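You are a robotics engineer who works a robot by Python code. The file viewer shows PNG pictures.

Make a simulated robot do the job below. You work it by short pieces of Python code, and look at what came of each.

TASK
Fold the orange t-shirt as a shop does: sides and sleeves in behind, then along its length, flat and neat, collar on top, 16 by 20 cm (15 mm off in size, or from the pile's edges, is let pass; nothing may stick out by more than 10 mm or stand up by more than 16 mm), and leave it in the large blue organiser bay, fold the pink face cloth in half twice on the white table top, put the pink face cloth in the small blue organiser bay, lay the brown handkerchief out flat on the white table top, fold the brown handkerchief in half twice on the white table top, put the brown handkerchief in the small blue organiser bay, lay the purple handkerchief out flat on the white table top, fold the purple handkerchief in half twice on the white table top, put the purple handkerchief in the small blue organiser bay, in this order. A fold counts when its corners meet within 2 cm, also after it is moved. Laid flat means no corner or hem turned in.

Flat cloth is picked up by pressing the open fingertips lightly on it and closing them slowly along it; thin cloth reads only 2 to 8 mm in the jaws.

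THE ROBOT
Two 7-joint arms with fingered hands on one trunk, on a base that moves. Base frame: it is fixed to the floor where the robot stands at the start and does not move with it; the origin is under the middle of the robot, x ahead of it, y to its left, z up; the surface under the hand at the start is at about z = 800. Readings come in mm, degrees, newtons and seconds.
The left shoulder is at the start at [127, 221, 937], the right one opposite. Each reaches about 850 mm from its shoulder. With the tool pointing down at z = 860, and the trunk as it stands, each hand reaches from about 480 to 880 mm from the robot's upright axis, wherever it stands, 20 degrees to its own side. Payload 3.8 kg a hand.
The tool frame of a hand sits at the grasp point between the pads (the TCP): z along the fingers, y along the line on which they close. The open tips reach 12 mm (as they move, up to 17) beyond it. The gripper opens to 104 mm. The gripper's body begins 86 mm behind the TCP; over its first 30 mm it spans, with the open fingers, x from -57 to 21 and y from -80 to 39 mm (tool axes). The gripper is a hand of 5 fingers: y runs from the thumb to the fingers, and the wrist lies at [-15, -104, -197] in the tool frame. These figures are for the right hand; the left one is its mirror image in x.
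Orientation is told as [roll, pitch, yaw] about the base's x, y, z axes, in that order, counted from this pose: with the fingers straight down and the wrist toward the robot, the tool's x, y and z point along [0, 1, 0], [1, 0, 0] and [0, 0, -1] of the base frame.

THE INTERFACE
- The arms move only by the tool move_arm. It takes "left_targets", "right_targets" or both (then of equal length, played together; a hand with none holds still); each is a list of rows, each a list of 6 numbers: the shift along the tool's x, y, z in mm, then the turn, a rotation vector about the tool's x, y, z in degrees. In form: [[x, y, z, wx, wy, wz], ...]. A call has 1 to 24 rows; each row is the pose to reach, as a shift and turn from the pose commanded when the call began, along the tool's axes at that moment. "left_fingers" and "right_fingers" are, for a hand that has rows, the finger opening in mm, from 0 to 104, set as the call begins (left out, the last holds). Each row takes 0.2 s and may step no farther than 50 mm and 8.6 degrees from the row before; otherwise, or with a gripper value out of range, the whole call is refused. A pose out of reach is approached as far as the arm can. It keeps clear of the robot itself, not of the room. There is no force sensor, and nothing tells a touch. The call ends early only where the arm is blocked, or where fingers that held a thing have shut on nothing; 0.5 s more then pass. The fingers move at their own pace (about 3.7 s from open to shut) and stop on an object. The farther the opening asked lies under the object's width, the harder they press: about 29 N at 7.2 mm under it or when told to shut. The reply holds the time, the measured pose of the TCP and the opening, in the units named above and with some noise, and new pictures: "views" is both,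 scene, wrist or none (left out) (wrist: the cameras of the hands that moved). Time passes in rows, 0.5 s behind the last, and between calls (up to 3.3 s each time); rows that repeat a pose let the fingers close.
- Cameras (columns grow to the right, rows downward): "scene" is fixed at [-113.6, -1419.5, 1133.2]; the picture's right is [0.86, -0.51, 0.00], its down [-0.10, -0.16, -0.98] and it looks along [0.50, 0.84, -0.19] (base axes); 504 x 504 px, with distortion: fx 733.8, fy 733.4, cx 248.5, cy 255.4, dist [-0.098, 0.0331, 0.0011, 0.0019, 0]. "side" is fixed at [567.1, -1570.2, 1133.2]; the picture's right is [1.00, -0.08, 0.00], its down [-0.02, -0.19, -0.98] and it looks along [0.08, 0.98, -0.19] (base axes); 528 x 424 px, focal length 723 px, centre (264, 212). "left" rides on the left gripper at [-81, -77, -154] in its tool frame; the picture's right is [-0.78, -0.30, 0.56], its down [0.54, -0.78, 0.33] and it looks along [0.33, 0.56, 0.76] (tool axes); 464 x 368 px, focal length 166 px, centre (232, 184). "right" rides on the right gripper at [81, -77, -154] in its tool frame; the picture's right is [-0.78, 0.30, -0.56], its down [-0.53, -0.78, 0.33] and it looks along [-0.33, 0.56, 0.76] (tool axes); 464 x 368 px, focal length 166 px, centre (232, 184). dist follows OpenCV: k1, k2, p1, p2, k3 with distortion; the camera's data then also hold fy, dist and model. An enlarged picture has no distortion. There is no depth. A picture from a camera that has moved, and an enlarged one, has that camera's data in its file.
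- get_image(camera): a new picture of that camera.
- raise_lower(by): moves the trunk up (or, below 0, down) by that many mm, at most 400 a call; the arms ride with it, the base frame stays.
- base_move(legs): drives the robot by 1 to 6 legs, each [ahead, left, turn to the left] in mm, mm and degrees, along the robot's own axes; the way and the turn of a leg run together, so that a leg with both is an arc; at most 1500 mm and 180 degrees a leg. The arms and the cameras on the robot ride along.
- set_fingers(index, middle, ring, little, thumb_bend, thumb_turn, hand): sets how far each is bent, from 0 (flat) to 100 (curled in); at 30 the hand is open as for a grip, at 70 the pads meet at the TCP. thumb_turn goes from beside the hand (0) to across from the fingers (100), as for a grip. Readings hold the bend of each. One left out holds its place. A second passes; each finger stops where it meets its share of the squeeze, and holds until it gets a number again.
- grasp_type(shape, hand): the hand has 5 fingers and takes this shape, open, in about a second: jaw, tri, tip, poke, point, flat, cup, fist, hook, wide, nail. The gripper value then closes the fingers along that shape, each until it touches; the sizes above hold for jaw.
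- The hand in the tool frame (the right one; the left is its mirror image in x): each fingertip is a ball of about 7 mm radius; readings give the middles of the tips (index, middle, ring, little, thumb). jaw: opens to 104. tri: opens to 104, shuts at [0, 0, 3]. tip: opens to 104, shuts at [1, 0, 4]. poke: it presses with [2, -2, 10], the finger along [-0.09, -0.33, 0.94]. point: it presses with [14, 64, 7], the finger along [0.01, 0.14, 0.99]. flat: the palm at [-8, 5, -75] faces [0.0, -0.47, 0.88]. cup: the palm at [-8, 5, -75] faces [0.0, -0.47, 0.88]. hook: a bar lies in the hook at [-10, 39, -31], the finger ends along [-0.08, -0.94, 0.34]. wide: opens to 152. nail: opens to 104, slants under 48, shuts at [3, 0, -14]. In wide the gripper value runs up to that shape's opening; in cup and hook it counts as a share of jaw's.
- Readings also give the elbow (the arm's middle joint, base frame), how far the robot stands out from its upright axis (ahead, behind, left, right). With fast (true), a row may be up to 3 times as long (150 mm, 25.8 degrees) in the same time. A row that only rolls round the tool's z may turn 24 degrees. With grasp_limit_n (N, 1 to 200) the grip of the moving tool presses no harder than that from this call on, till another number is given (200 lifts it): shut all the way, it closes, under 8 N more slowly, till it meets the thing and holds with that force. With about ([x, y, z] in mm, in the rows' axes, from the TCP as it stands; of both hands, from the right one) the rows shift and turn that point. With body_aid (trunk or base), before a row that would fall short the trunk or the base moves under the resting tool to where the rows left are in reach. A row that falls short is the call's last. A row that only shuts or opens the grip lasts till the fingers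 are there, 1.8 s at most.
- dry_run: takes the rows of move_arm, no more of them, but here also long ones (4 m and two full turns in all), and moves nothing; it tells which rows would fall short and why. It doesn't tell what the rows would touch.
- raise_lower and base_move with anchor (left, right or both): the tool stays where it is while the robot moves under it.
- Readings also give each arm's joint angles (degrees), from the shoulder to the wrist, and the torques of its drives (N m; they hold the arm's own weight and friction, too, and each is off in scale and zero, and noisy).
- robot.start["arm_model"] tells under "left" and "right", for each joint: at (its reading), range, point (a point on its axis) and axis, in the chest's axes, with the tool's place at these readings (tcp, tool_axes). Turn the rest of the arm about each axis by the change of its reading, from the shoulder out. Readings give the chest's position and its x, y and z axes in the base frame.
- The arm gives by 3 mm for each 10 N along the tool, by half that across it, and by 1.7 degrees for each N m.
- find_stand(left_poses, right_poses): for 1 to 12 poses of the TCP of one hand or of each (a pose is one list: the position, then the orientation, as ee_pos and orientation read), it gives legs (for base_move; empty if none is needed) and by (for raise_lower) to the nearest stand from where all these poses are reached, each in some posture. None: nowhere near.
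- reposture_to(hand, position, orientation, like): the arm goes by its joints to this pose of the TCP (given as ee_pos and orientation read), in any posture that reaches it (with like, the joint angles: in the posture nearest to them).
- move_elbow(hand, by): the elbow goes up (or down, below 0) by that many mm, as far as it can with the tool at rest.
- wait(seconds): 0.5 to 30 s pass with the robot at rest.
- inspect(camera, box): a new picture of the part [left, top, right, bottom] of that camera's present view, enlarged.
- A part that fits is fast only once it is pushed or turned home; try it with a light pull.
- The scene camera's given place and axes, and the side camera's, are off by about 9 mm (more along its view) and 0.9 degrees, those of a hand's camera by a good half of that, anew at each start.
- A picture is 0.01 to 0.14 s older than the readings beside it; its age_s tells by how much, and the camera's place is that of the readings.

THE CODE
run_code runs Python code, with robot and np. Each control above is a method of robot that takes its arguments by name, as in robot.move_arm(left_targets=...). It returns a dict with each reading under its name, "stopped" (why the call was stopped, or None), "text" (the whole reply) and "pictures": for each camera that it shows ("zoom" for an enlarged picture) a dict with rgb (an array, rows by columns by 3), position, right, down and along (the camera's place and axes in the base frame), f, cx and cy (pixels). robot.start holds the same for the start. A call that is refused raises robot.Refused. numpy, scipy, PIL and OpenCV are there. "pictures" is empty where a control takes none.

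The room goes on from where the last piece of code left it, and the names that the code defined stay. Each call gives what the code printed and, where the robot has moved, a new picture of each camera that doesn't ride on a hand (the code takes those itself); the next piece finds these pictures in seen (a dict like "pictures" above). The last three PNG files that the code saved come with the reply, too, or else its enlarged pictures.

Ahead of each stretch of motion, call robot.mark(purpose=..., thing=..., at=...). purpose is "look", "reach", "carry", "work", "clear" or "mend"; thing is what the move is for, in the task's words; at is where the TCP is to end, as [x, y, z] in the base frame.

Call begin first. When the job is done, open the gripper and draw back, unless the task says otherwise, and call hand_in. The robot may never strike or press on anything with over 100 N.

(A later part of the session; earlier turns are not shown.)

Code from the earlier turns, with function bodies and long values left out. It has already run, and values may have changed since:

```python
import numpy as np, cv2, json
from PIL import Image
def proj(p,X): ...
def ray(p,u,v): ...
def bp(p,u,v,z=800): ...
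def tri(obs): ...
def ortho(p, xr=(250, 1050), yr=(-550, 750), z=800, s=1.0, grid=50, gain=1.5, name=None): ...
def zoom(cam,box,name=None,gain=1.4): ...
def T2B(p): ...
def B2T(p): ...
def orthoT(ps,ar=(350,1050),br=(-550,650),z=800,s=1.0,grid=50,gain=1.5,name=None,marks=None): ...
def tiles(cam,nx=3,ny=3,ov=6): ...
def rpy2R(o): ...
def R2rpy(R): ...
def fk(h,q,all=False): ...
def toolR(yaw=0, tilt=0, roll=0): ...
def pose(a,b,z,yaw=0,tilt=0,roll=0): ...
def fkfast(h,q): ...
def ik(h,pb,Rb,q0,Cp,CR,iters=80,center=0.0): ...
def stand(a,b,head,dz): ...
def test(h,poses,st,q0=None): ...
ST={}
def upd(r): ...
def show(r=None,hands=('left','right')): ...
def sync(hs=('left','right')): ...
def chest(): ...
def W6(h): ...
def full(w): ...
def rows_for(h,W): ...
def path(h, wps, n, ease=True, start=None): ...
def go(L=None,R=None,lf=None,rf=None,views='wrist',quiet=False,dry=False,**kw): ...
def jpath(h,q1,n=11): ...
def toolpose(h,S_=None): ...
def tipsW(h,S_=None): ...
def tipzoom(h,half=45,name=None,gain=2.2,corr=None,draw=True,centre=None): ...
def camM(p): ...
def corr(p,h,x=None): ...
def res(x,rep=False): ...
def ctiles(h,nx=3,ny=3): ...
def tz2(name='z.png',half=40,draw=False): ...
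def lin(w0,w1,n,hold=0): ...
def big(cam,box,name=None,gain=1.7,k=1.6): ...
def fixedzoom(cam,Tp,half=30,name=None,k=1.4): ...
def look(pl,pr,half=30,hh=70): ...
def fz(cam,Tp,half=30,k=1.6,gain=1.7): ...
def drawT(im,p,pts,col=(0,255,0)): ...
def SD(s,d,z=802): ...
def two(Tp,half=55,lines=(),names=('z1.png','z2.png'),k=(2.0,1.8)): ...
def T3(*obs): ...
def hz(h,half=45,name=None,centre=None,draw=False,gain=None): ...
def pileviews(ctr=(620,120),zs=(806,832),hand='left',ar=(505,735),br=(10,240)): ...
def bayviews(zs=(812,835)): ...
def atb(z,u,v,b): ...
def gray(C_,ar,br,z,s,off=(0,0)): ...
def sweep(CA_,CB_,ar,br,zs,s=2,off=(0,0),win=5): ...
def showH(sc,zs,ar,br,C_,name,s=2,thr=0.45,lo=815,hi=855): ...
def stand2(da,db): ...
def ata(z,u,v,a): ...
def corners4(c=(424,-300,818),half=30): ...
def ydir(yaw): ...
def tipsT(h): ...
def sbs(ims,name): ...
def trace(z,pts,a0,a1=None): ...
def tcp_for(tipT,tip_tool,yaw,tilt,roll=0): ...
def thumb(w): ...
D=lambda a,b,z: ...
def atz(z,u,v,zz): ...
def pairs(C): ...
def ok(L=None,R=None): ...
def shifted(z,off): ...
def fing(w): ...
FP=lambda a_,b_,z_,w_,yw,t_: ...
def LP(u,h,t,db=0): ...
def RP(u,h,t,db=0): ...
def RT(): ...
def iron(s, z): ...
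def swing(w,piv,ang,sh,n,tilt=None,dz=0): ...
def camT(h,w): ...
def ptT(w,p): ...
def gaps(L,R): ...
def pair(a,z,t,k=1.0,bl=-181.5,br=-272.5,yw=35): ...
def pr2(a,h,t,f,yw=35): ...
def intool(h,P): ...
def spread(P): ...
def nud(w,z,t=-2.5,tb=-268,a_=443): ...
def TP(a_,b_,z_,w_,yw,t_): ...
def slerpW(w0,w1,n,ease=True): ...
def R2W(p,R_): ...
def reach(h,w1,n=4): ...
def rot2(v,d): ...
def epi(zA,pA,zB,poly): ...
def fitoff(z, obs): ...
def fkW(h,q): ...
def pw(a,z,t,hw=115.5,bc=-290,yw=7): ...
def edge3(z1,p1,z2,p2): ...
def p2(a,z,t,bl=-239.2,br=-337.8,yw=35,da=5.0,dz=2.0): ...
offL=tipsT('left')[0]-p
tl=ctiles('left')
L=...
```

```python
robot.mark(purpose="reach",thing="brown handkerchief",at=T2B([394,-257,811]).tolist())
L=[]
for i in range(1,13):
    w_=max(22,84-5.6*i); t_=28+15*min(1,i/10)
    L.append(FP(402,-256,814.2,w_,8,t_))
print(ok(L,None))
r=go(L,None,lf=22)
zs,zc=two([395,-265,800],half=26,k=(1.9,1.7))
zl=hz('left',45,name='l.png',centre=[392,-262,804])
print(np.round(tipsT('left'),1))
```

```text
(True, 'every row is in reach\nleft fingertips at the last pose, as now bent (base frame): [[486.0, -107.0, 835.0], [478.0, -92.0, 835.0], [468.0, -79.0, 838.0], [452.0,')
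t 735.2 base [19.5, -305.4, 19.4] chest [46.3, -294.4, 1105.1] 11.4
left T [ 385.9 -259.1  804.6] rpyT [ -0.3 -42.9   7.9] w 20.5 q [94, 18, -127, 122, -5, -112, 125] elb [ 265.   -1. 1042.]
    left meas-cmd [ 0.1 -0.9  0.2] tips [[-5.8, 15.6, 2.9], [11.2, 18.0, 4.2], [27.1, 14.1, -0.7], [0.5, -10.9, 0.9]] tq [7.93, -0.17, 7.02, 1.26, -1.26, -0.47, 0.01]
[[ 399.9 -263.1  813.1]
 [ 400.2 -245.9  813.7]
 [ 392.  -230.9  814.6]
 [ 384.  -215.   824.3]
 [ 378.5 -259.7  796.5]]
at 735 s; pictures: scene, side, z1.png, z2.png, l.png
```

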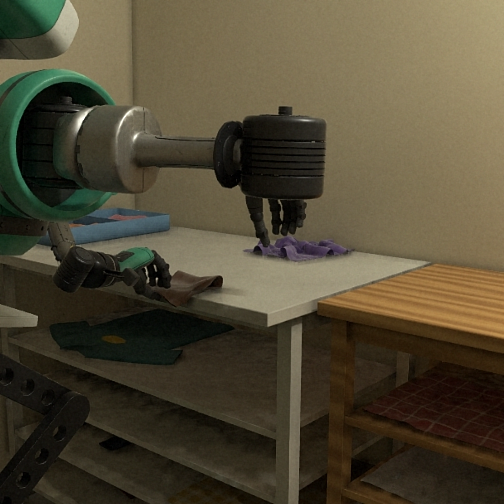

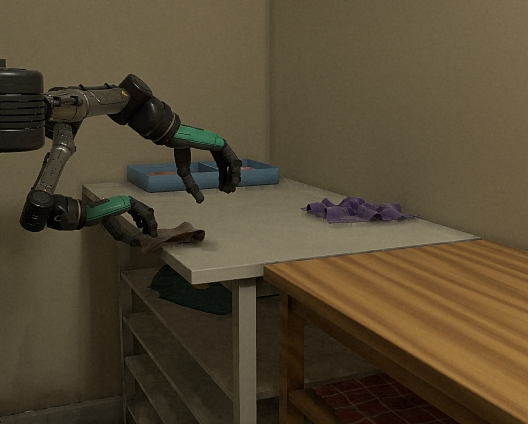

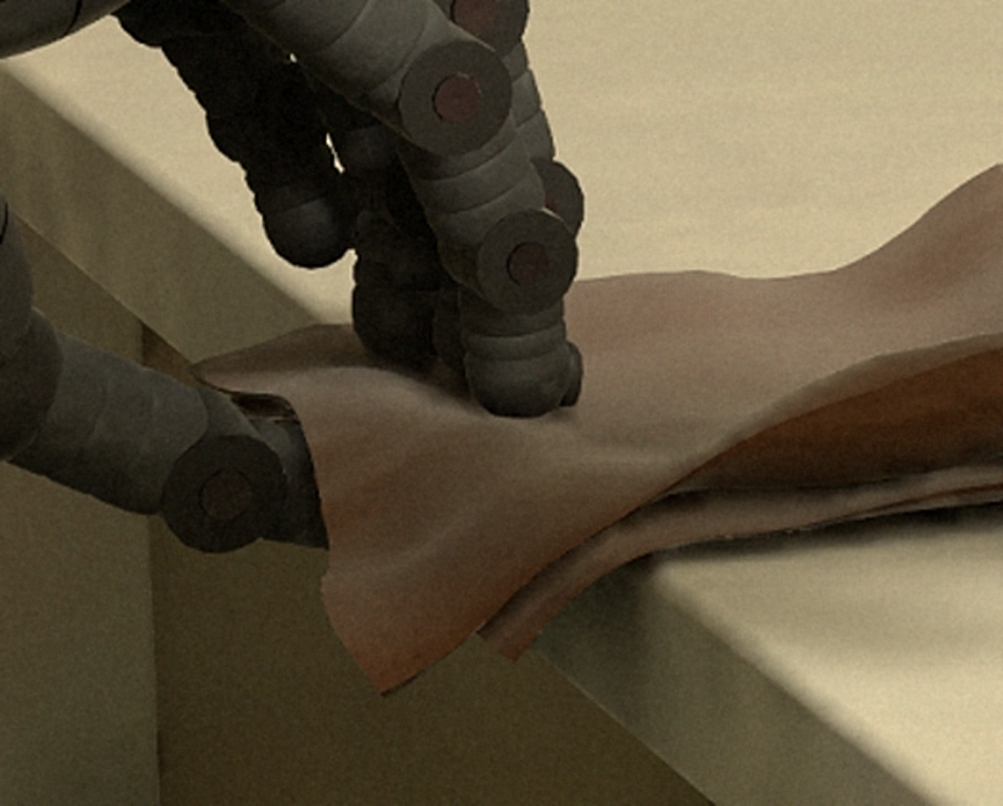

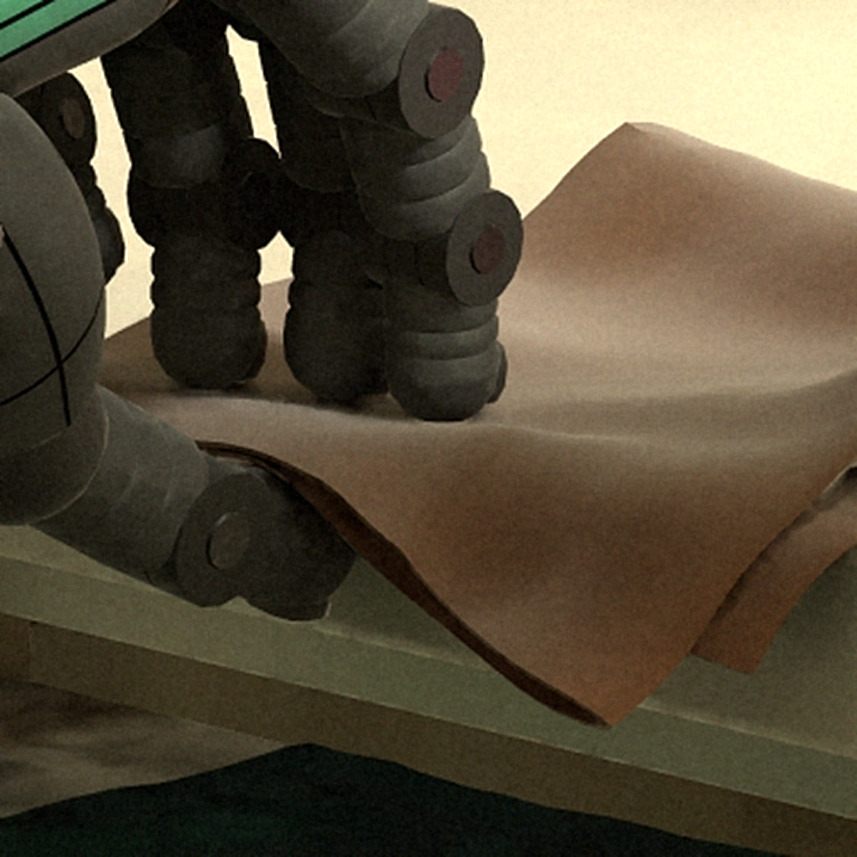

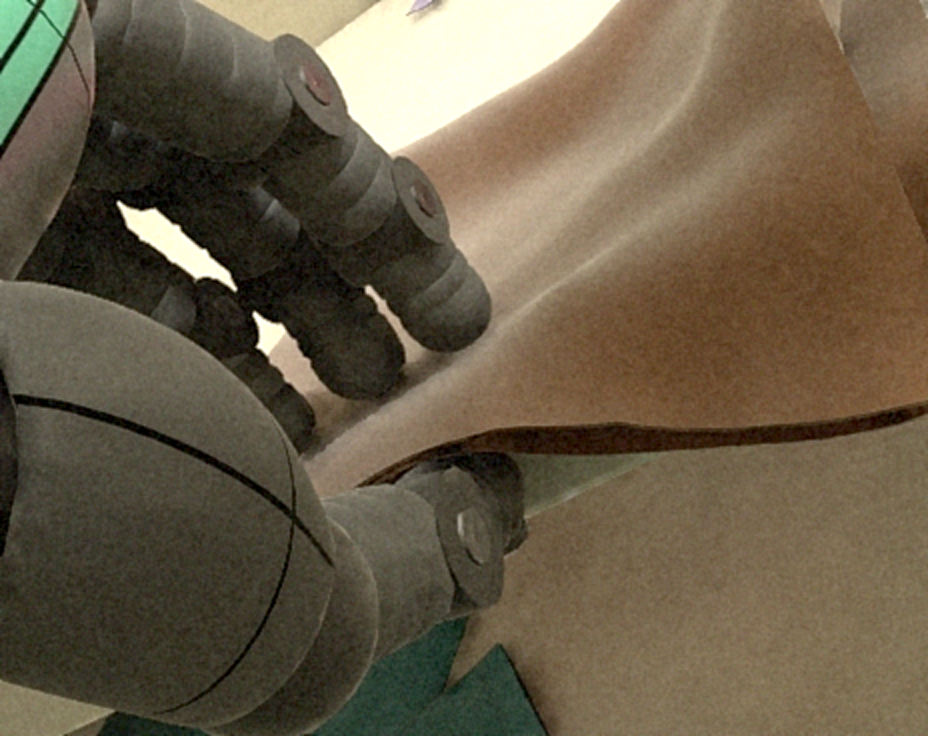

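```python
L=lin(W6('left'),[387.5,-258.5,812,8,39,0],4,hold=4)
r=go(L,None,lf=0,grasp_limit_n=7)
zs,zc=two([390,-260,805],half=26,k=(1.9,1.7))
zl=hz('left',40,name='l.png',centre=[388,-258,810])
print(np.round(tipsT('left'),1))
```

```text
t 737.5 base [19.5, -305.4, 19.4] chest [46.3, -294.4, 1105.1] 11.4
left T [ 387.3 -259.2  812.3] rpyT [ -0.2 -39.1   8.3] w 10.4 q [95, 20, -123, 124, -1, -110, 123] elb [ 264.    7. 1049.]
    left meas-cmd [-0.2 -0.7  0.3] tips [[-5.9, 10.3, 3.9], [10.7, 10.9, 3.4], [27.4, 8.6, -0.7], [-0.8, -5.3, 1.2]] tq [7.89, -0.51, 7.27, 1.23, -1.27, -0.44, 0.03]
[[ 398.5 -263.6  815.8]
 [ 396.3 -247.1  816.5]
 [ 389.6 -231.2  818.2]
 [ 381.7 -216.1  828.6]
 [ 384.1 -260.5  808. ]]
at 738 s; pictures: scene, side, z1.png, z2.png, l.png
```

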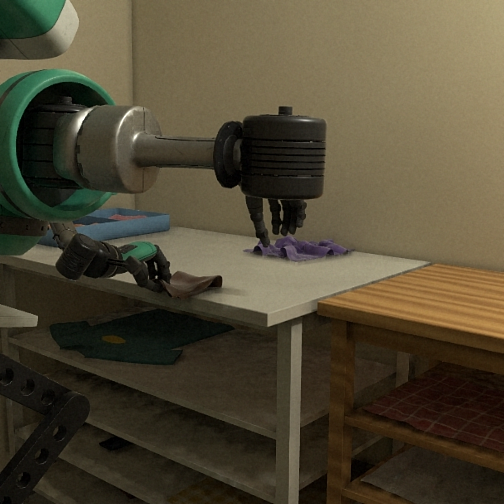

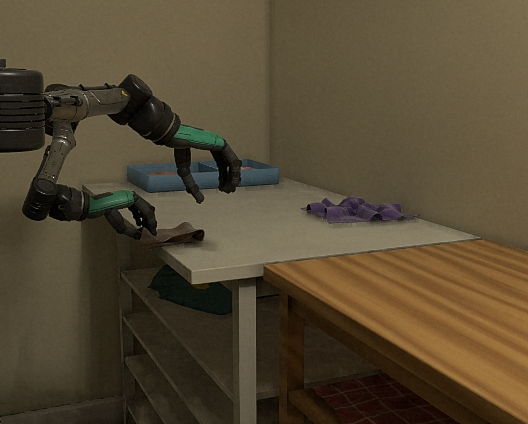

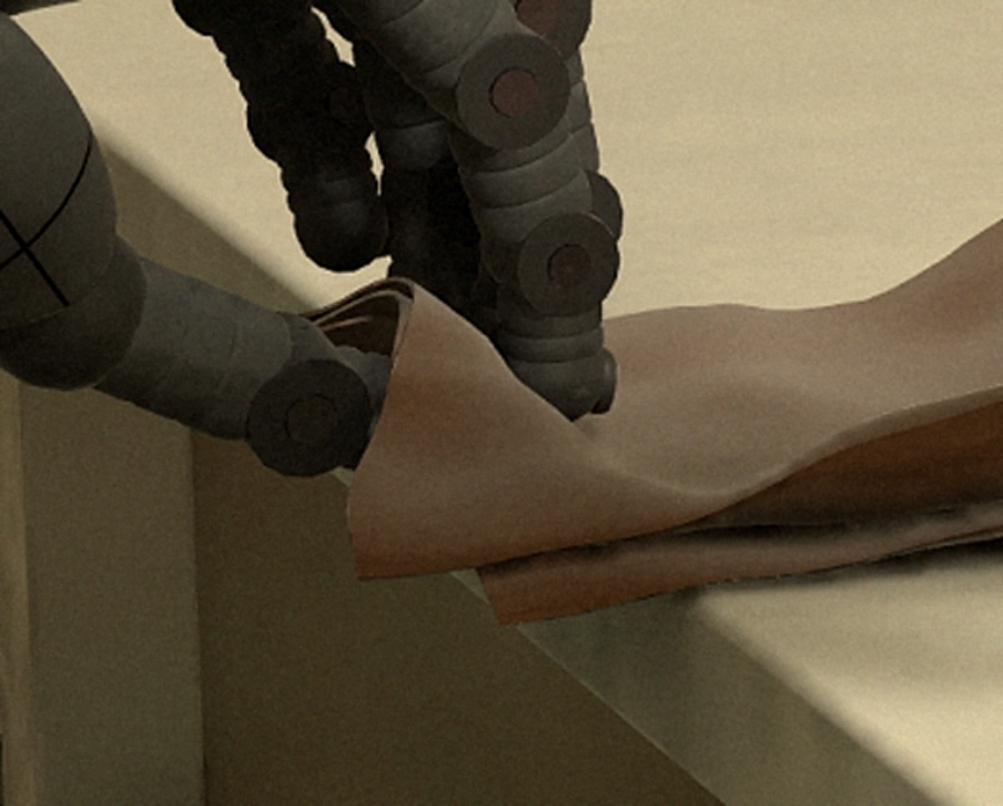

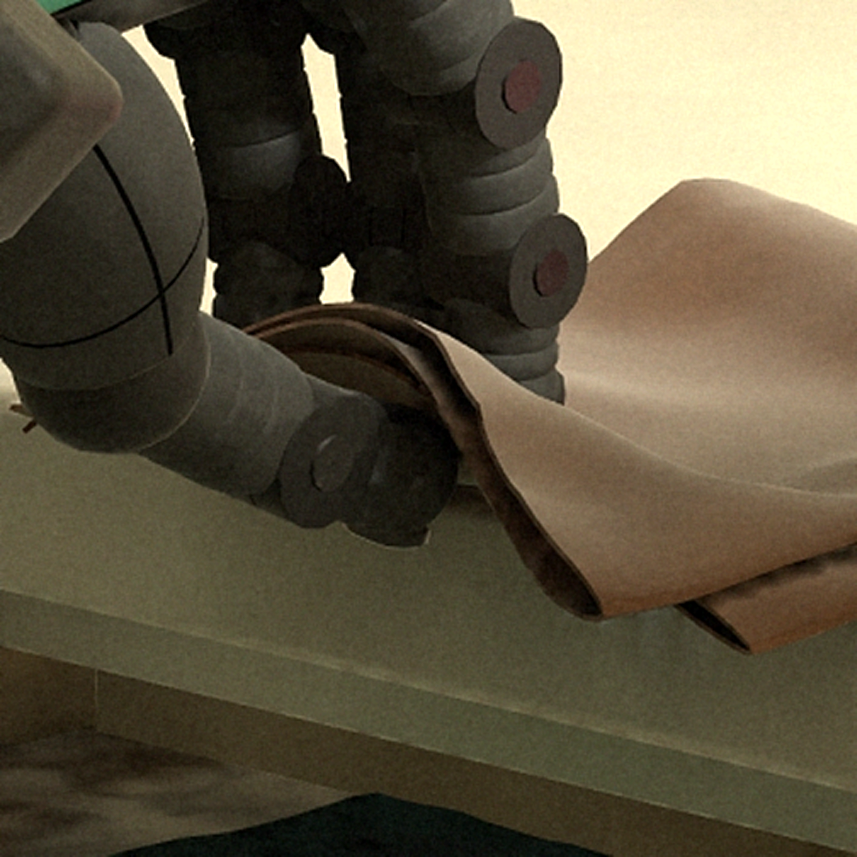

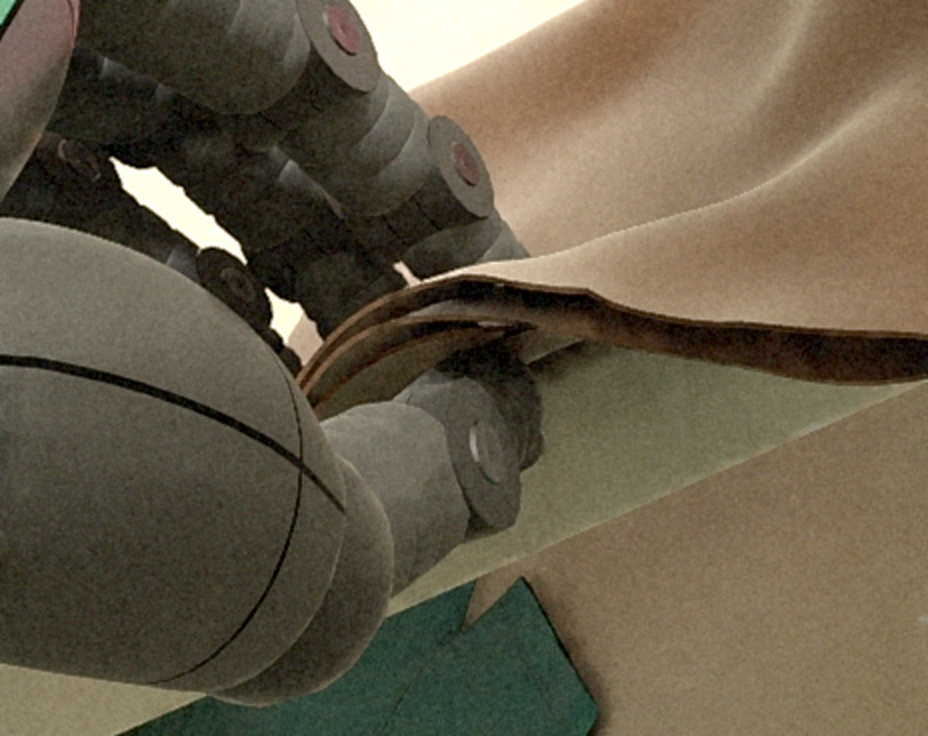

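```python
print(B2T(np.array([19.5,-305.4,0])))
robot.mark(purpose="carry",thing="brown handkerchief",at=T2B([800,485,830]).tolist())
L=path('left',[[391,-258,840,8,38,0],[410,-250,920,8,35,0],[470,-200,975,8,32,0],[540,-110,988,8,32,0]],16)
print(ok(L,None))
```

```text
[ -80.99090215 -295.109952      0.        ]
(True, 'every row is in reach\nleft fingertips at the last pose, as now bent (base frame): [[559.0, 70.0, 992.0], [552.0, 86.0, 992.0], [541.0, 98.0, 993.0], [529.0, 110')
at 738 s; pictures: scene, side
```

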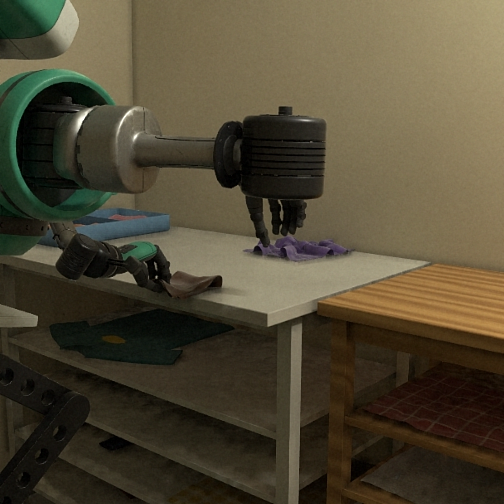

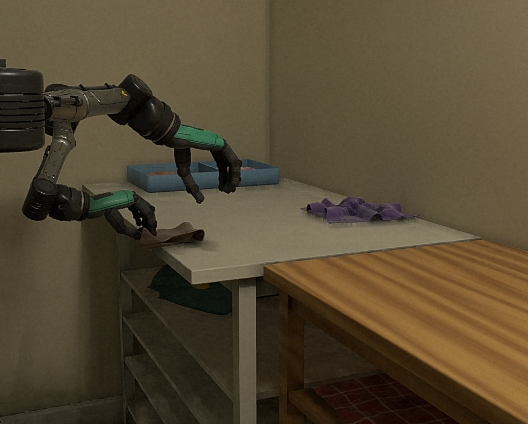

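```python
L=path('left',[[388,-258,850,8,38,0],[396,-255,930,8,35,0],[455,-215,978,8,32,0],[560,-90,988,8,32,0]],18)
def sim(h,Ws,q,st,show_every=1):
    for i,w in enumerate(Ws):
        w=full(w); q,ep,er,pts=ik(h,T2B(w[:3]),toolR(*w[3:]),q,*st,iters=60)
        if i%show_every==0 or i==len(Ws)-1: print(np.round(w),'err %.0f %.0f'%(ep,er),np.round(q),'elb',np.round(B2T(pts[3])),'wr',np.round(B2T(pts[5])))
    return q
q=sim('left',L,ST['left_joint angles'],stand2(0,0),4)
print()
L2=path('left',[[820,380,985,8,36,0],[885,488,965,8,40,0],[890,488,930,8,40,0],[850,488,880,8,30,0],[815,488,845,8,18,0],[800,488,832,8,8,0]],20,start=[741,205,988,8,32,0])
q=sim('left',L2,q,stand2(181,295),2)
```

```text
[ 388. -258.  823.    8.   39.    0.] err 0 0 [  96.   21. -122.  126.    1. -109.  122.] elb [ 263.   12. 1057.] wr [ 183. -272.  912.]
[ 391. -257.  896.    8.   36.    0.] err 0 0 [ 104.   26. -113.  133.   11. -109.  115.] elb [ 259.   35. 1097.] wr [ 189. -270.  992.]
[ 432. -232.  969.    8.   33.    0.] err 0 0 [ 112.   37. -102.  132.   24.  -98.  104.] elb [ 233.   80. 1135.] wr [ 238. -244. 1079.]
[ 503. -167.  985.    8.   32.    0.] err 0 0 [ 114.   48. -103.  125.   25.  -81.   95.] elb [ 196.  128. 1137.] wr [ 309. -179. 1097.]
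[ 552. -102.  988.    8.   32.    0.] err 0 0 [ 114.   56. -104.  117.   25.  -67.   88.] elb [ 169.  154. 1132.] wr [ 359. -114. 1100.]
[560. -90. 988.   8.  32.   0.] err 0 0 [ 114.   57. -104.  115.   25.  -65.   87.] elb [ 166.  157. 1131.] wr [ 367. -102. 1100.]

[747. 220. 988.   8.  32.   0.] err 0 0 [ 114.   58. -104.  114.   25.  -62.   86.] elb [ 340.  457. 1129.] wr [ 553.  208. 1099.]
[763. 260. 988.   8.  33.   0.] err 0 0 [ 114.   62. -105.  111.   25.  -56.   83.] elb [ 325.  468. 1125.] wr [ 568.  248. 1096.]
[786. 311. 987.   8.  34.   0.] err 0 0 [ 113.   65. -105.  104.   25.  -47.   80.] elb [ 313.  476. 1121.] wr [ 588.  298. 1091.]
[814. 368. 985.   8.  36.   0.] err 0 0 [ 113.   66. -106.   94.   25.  -36.   76.] elb [ 310.  478. 1118.] wr [ 614.  355. 1085.]
[852. 440. 981.   8.  38.   0.] err 0 0 [ 110.   62. -107.   77.   27.  -22.   74.] elb [ 324.  470. 1114.] wr [ 648.  426. 1072.]
[885. 488. 965.   8.  40.   0.] err 0 0 [ 106.   55. -108.   58.   28.   -9.   74.] elb [ 354.  448. 1103.] wr [ 678.  474. 1049.]
[879. 488. 906.   8.  37.   0.] err 0 0 [  96.   55. -100.   55.   21.   -8.   77.] elb [ 357.  445. 1074.] wr [676. 475. 999.]
[844. 488. 873.   8.  28.   0.] err 0 0 [ 111.   55. -127.   62.   41.   -8.   71.] elb [ 350.  451. 1111.] wr [658. 477. 998.]
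[819. 488. 849.   8.  20.   0.] err 0 0 [ 120.   51. -145.   63.   80.   -7.   45.] elb [ 358.  442. 1138.] wr [653. 480. 999.]
[805. 488. 836.   8.  12.   0.] err 0 0 [ 117.   52. -137.   60.  105.  -18.   16.] elb [ 358.  443. 1129.] wr [ 662.  483. 1008.]
[800. 488. 832.   8.   8.   0.] err 0 0 [ 115.   52. -134.   57.  109.  -23.   11.] elb [ 362.  440. 1125.] wr [ 668.  485. 1013.]
at 738 s; pictures: none, as the robot has not moved
```

```python
L=path('left',[[388,-258,850,8,38,0],[396,-255,930,8,35,0],[470,-225,978,8,32,0],[610,-130,988,8,32,0]],20)
print(ok(L,None))
r=go(L,None)
zs,zc=two([620,-135,940],half=50,k=(1.9,1.7))
zl=hz('left',70,name='l.png',centre=[620,-140,960])
print(ST['left_joint angles'],{k:v for k,v in ST.items() if 'stand' in k or 'out' in k})
```

```text
(True, 'every row is in reach\nleft fingertips at the last pose, as now bent (base frame): [[631.0, 74.0, 992.0], [624.0, 90.0, 992.0], [613.0, 102.0, 993.0], [602.0, 11')
t 742.1 base [19.5, -305.4, 19.4] chest [46.2, -294.4, 1105.2] 11.4
left T [ 609.8 -130.4  988.5] rpyT [  0.  -32.2   8.1] w 9.8 q [112, 44, -102, 102, 26, -64, 87] elb [ 211.  112. 1133.]
    left meas-cmd [-0.2 -0.4  0.5] tips [[-5.9, 10.3, 3.9], [10.8, 11.8, 4.2], [27.1, 8.3, -0.5], [-0.8, -5.3, 1.2]] tq [10.62, -0.84, 10.45, -0.76, -1.59, -0.02, 0.07]
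[111.8, 44.3, -102.2, 102.2, 26.3, -64.0, 86.8] {'stands out': [720.0, 330.0, 480.0, 560.0], "left joints allow a turn about the tool's z of": [50.0, -140.0], "right joints allow a turn about the tool's z of": [110.0, -220.0], 'right hand out of reach, approached as far as the arm can': 'row 8 (row 8: joint 4 at its end (1 is at the shoulder); short by 10.0 mm and 2.0 degrees)'}
at 743 s; pictures: scene, side, z1.png, z2.png, l.png
```

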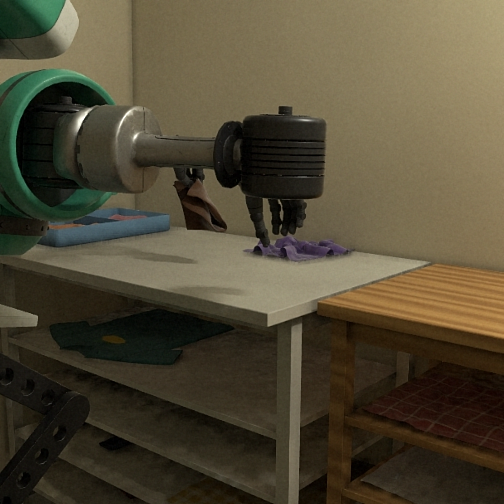

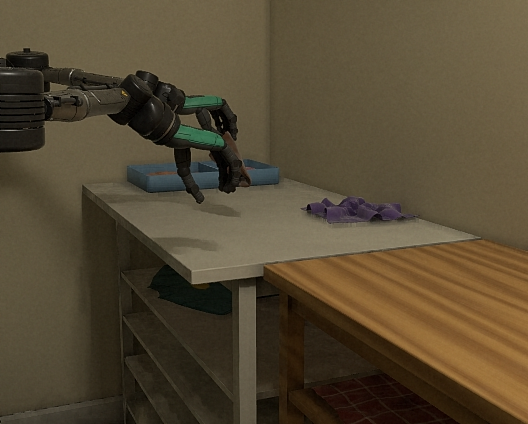

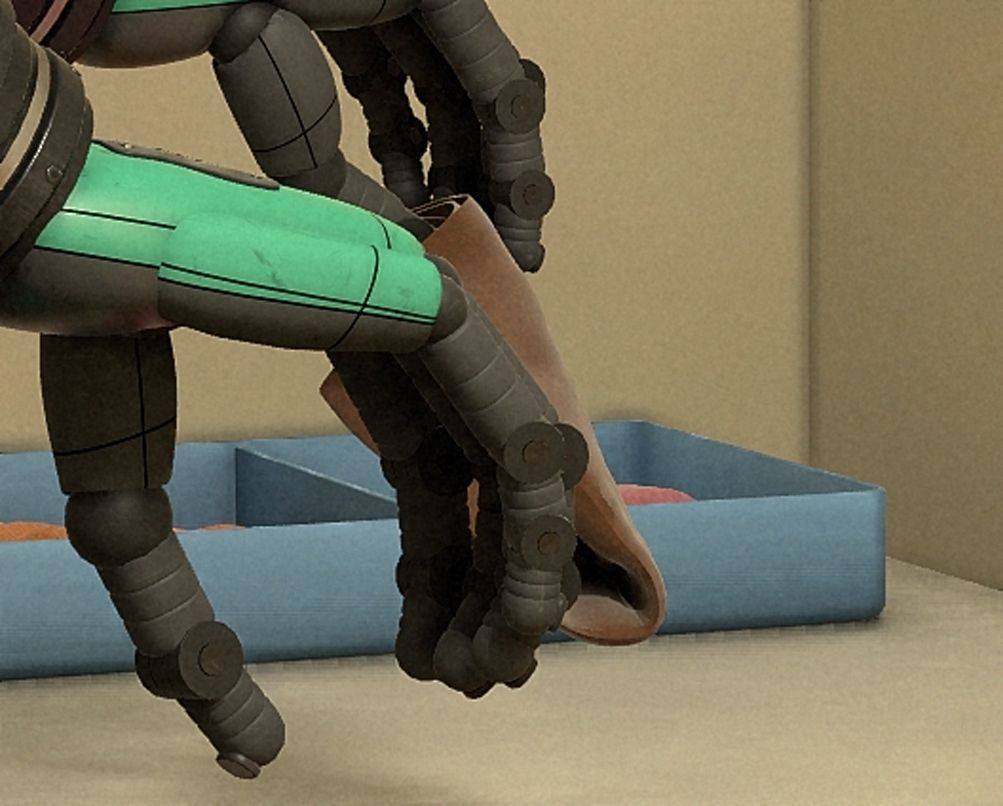

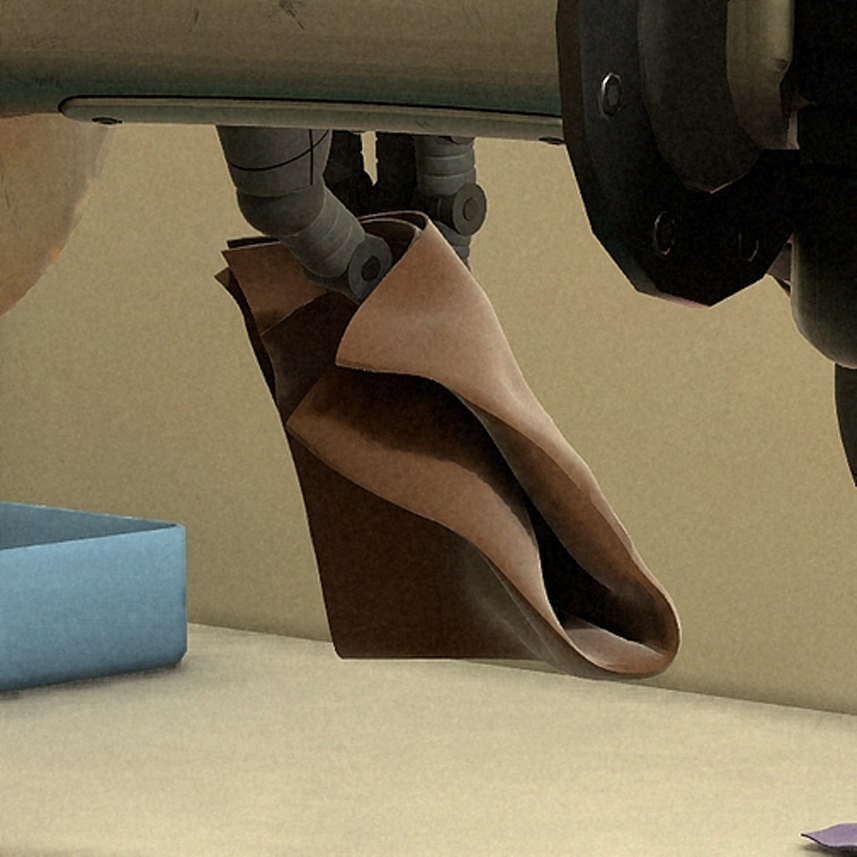

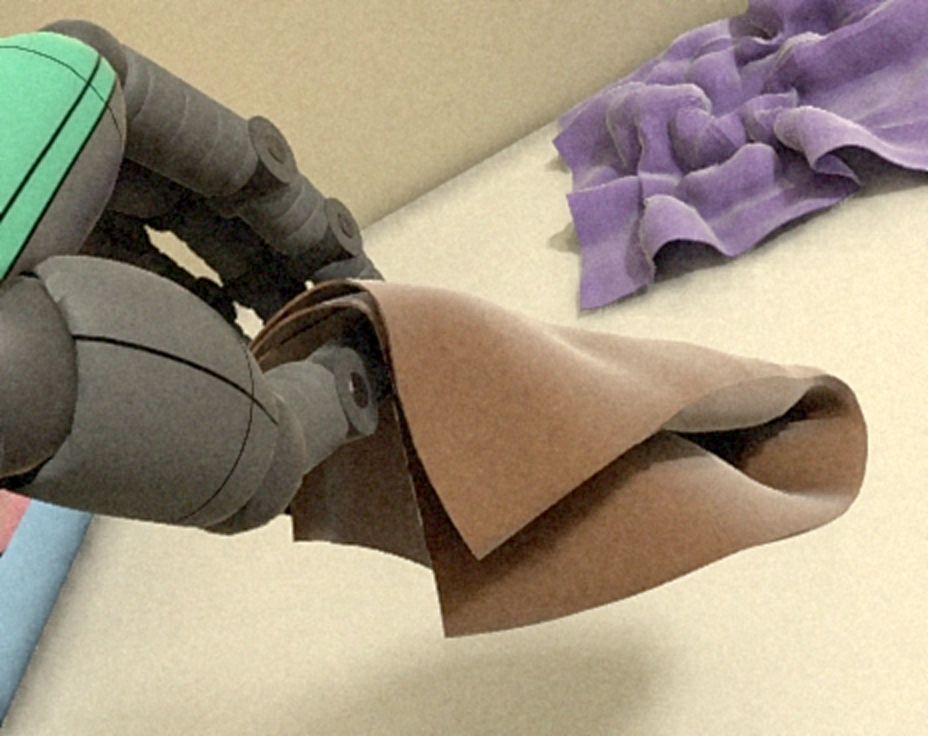

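```python
zl1=shifted(zl[0],offL); tcpF=B2T(ST['left_ee_pos'])-offL; print(tcpF)
P={}
P['E']=T3((zs,320,392),(zc,338,364),(zl1,481/2,560/2))
P['F']=T3((zc,286,428),(zl1,446/2,636/2))
P['BL']=T3((zc,337,657),(zl1,294/2,541/2))
P['BR']=T3((zs,655,630),(zc,672,665))
for k,p in P.items(): print(k,np.round(p-tcpF))
for nm,(u,v) in {'D':(228,241),'B':(222,250),'A':(215,279),'C':(259,336)}.items(): print(nm,np.round(atb(zc,u,v,tcpF[1]+40)-tcpF))
```

```text
[ 606.58220548 -133.34083294  982.16158901]
[ 561.6 -154.9  958.1] [array([ 14.3, -33.9]), array([-7.5, 27.5]), array([5. , 9.1])]
[ 561.4 -138.1  947.3] [array([-1.1, -0.1]), array([ 0.7, -1. ])]
[684.6  -8.7 862.2] [array([-54.7,  -8.1]), array([ 15.3, -14.8])]
[ 635.6 -206.7  884.1] [array([-0.3,  1.3]), array([ 0.4, -1.6])]
E [-45. -22. -24.]
F [-45.  -5. -35.]
BL [  78.  125. -120.]
BR [ 29. -73. -98.]
D [-22.  40.  10.]
B [-24.  40.   8.]
A [-27.  40.  -0.]
C [-11.  40. -16.]
at 743 s; pictures: none, as the robot has not moved
```

```python
r=robot.base_move(legs=[[181,292,0]]); show(r); sync()
print(B2T(np.array(ST['robot x, y, heading'][:2]+[0])), W6('left'), W6('right'), ST['stands out'])
tl=ctiles('left')
i1=orthoT(tl,(700,980),(250,580),z=835,s=3,grid=20,gain=2.2,name='o.png')
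```

```text
t 745.8 base [98.5, 22.4, 19.6] chest [125.0, 32.2, 1105.3] 11.5
left T [790.4 152.9 987.8] rpyT [  0.  -32.2   8.2] w 9.8 q [112, 44, -102, 102, 26, -64, 87] elb [ 391.  395. 1133.]
right T [ 620.3 -206.5  925.4] rpyT [ -0.2 -15.9  10.2] w 34.1 q [96, 76, -86, 133, 44, -57, 61] elb [ 267. -509. 1090.]
[100.42630636 -10.88884712   0.        ] [790.43959961 152.88757098 987.8          8.2         32.2
   0.        ] [ 620.2667995  -206.48892811  925.4          10.2          15.9
   -0.2       ] [720.0, 350.0, 480.0, 560.0]
at 747 s; pictures: scene, side, o.png
```

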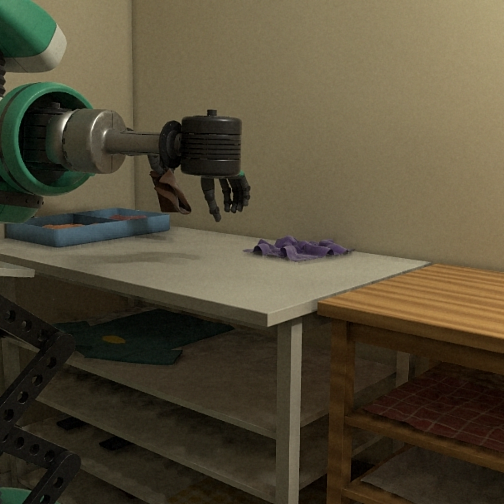

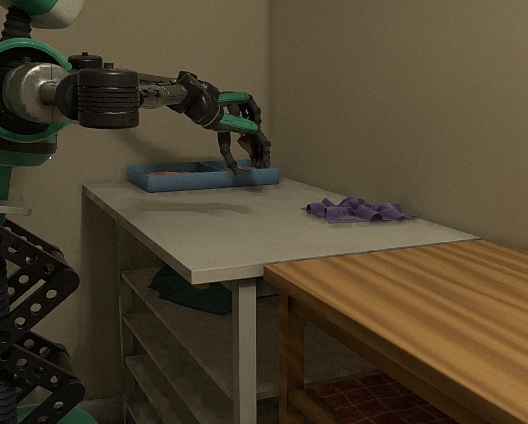

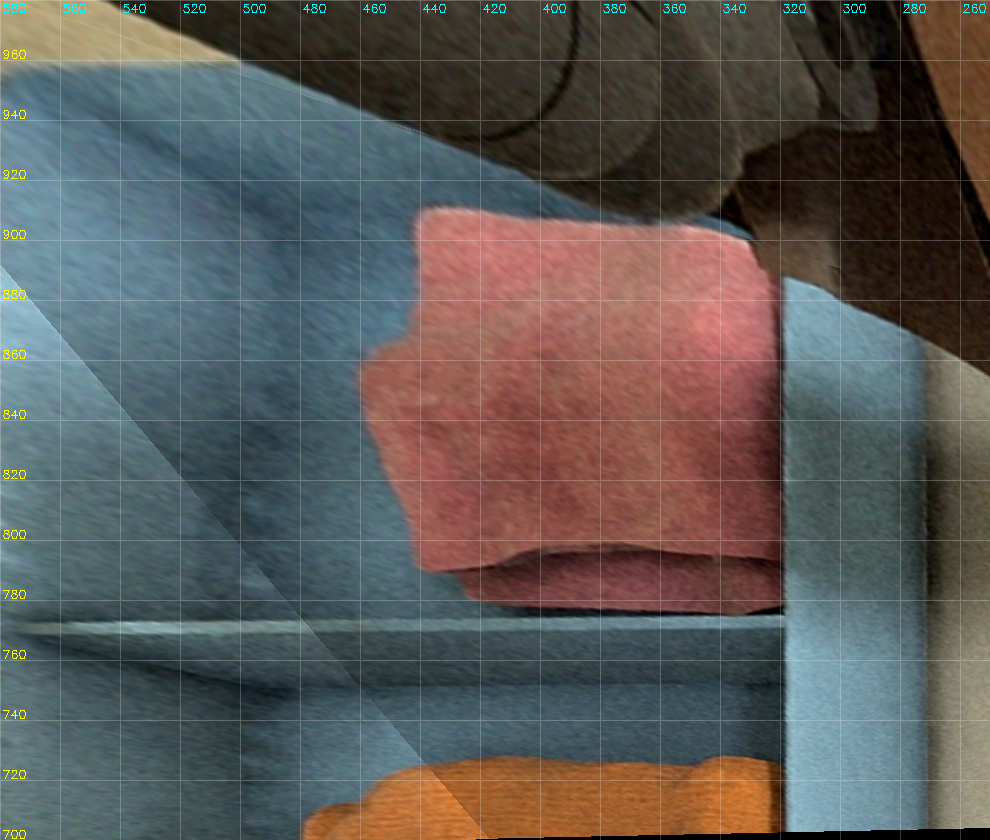

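```python
robot.mark(purpose="carry",thing="brown handkerchief",at=T2B([800,485,835]).tolist())
L=path('left',[[845,300,990,8,32,0],[878,478,975,8,32,0]],13)
print(ok(L,None)); q=sim('left',L,ST['left_joint angles'],stand2(0,0),3)
```

```text
(True, 'every row is in reach\nleft fingertips at the last pose, as now bent (base frame): [[687.0, 736.0, 979.0], [680.0, 752.0, 978.0], [669.0, 764.0, 980.0], [657.0, ')
[797. 167. 988.   8.  32.   0.] err 0 0 [ 112.   46. -102.  101.   27.  -62.   86.] elb [ 387.  401. 1132.] wr [ 603.  154. 1100.]
[825. 235. 990.   8.  32.   0.] err 0 0 [ 112.   51. -103.   94.   29.  -51.   80.] elb [ 369.  420. 1129.] wr [ 631.  223. 1102.]
[852. 328. 990.   8.  32.   0.] err 0 0 [ 112.   55. -105.   83.   36.  -37.   69.] elb [ 353.  436. 1126.] wr [ 658.  315. 1101.]
[870. 418. 982.   8.  32.   0.] err 0 0 [ 113.   56. -109.   68.   50.  -23.   54.] elb [ 350.  437. 1125.] wr [ 677.  406. 1094.]
[878. 478. 975.   8.  32.   0.] err 0 0 [ 113.   53. -114.   55.   79.  -15.   27.] elb [ 360.  430. 1125.] wr [ 685.  466. 1087.]
at 747 s; pictures: scene, side
```

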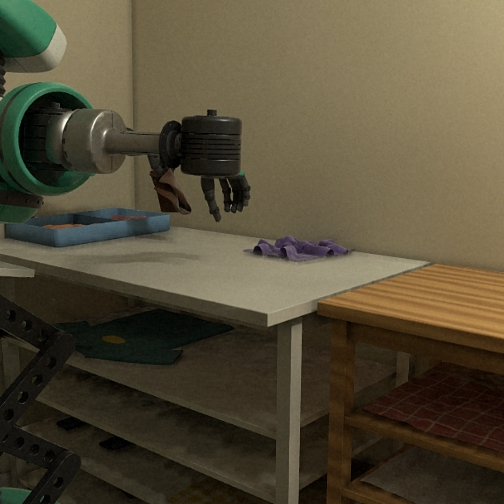

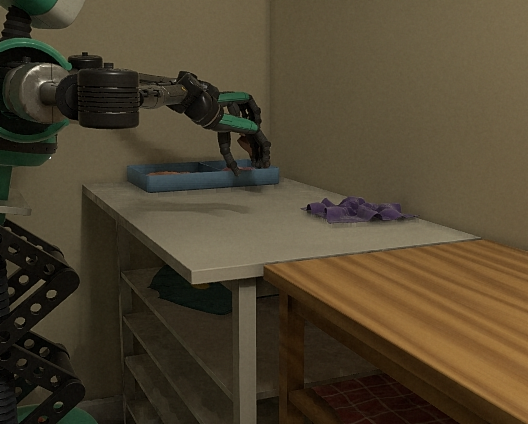

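```python
L=path('left',[[825,300,990,22,32,0],[846,452,972,40,32,0]],14)
print(ok(L,None)); q=sim('left',L,ST['left_joint angles'],stand2(0,0),4)
r=go(L,None)
zb,ib=fz('scene',[860,430,895],38,k=2.0,gain=2.2); za,ia=fz('side',[860,430,895],32,k=2.0,gain=2.2)
sbs([ia,ib],'z1.png')
zl=hz('left',80,name='l.png',centre=[860,430,900])
tl=ctiles('left')
i1=orthoT(tl,(700,980),(250,580),z=840,s=3,grid=20,gain=2.2,name='o.png')
```

```text
(True, 'every row is in reach\nleft fingertips at the last pose, as now bent (base frame): [[664.0, 708.0, 976.0], [649.0, 717.0, 975.0], [633.0, 721.0, 977.0], [617.0, ')
[794. 166. 988.   9.  32.   0.] err 0 0 [ 112.   45. -102.  102.   26.  -64.   87.] elb [ 388.  399. 1132.] wr [ 601.  150. 1100.]
[815. 252. 990.  17.  32.   0.] err 0 0 [ 112.   50. -103.   96.   27.  -62.   85.] elb [ 372.  417. 1130.] wr [ 626.  209. 1102.]
[835. 359. 987.  29.  32.   0.] err 0 0 [ 111.   52. -104.   85.   28.  -60.   84.] elb [ 364.  426. 1125.] wr [ 658.  280. 1099.]
[845. 440. 974.  38.  32.   0.] err 0 0 [ 109.   51. -104.   74.   28.  -59.   85.] elb [ 369.  422. 1119.] wr [ 684.  332. 1086.]
[846. 452. 972.  40.  32.   0.] err 0 0 [ 109.   51. -104.   72.   28.  -59.   85.] elb [ 371.  420. 1117.] wr [ 688.  339. 1084.]
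t 749.7 base [98.5, 22.4, 19.6] chest [124.7, 31.5, 1105.7] 11.4
left T [846.5 450.9 972.6] rpyT [ -0.1 -32.1  39.9] w 9.8 q [109, 51, -104, 72, 28, -59, 85] elb [ 371.  419. 1118.]
    left meas-cmd [ 0.5 -1.1  0.6] tips [[-5.9, 10.3, 3.9], [10.8, 11.8, 4.2], [27.1, 8.3, -0.5], [0.2, -5.4, 1.0]] tq [10.95, -1.23, 9.21, -0.92, -1.55, 0.02, 0.02]
at 751 s; pictures: scene, side, l.png, o.png
```

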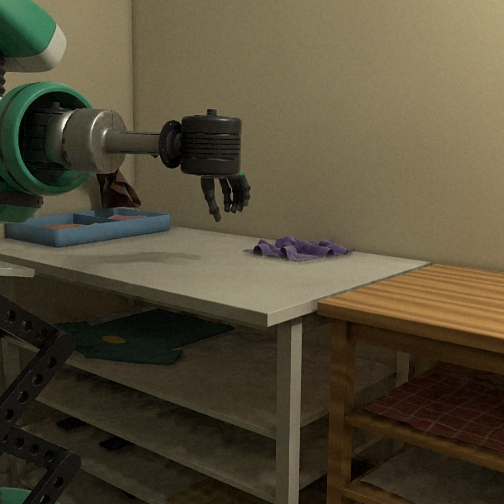

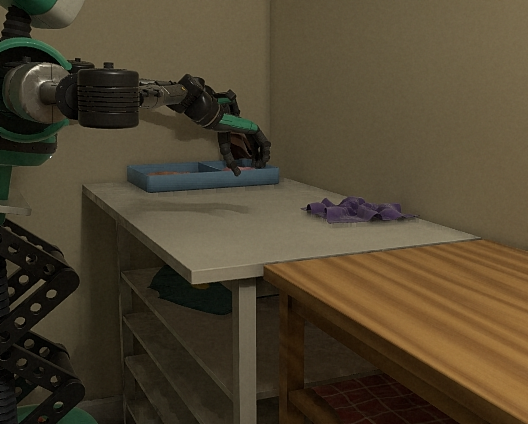

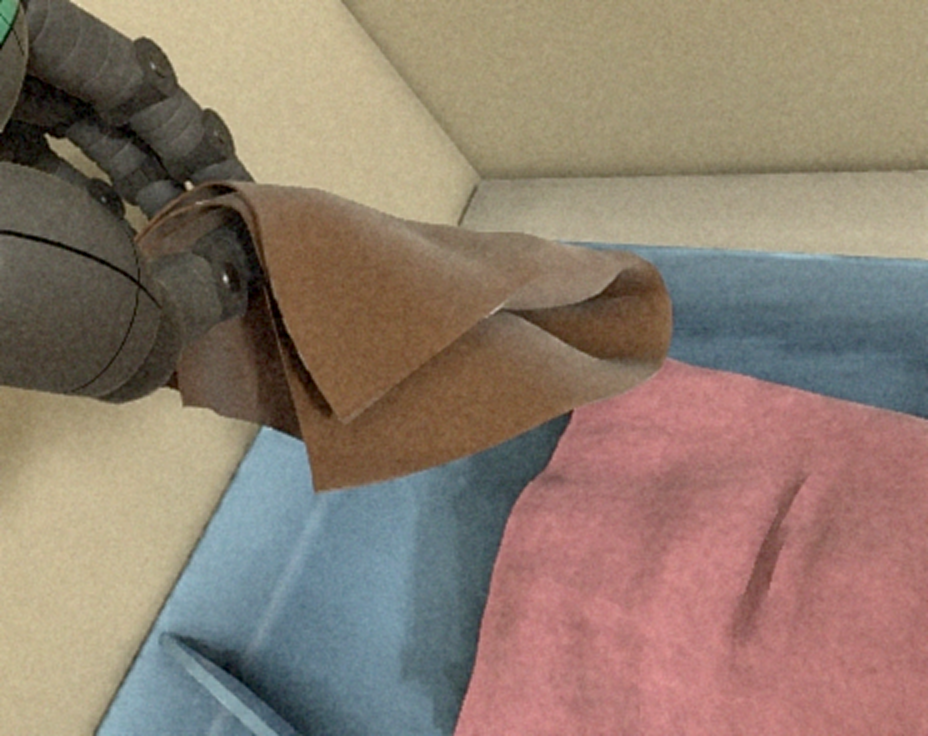

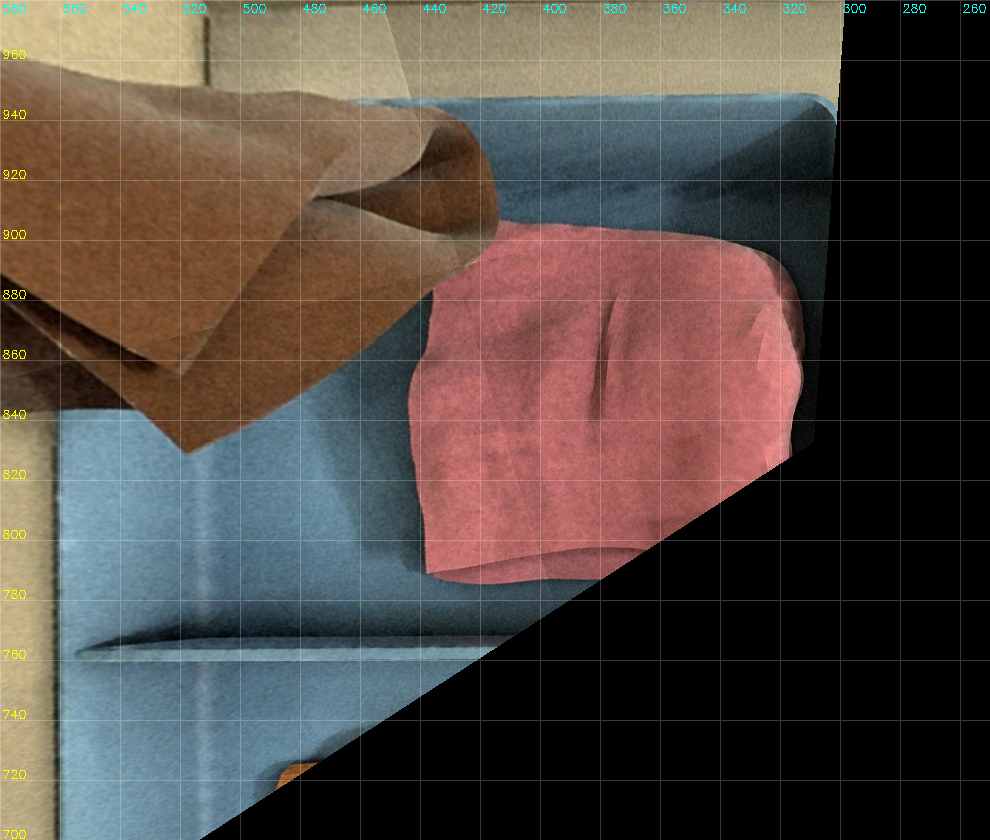

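```python
sbs([ia,ib],'z1.png'); print(ia.shape)
print(B2T(zl[0]['position']))
```

```text
(848, 1056, 3)
[ 787.6354679   295.17288005 1063.66020224]
at 751 s; pictures: none, as the robot has not moved
```

View /tmp/z1.png

```text
The path /tmp/z1.png does not exist. Please provide a valid path.
```

```python
import os; print(os.getcwd())
Image.fromarray(ia).save('za.png'); Image.fromarray(ib).save('zb.png')
```

```text
/workdir/runs/start0
at 751 s; pictures: za.png, zb.png
```

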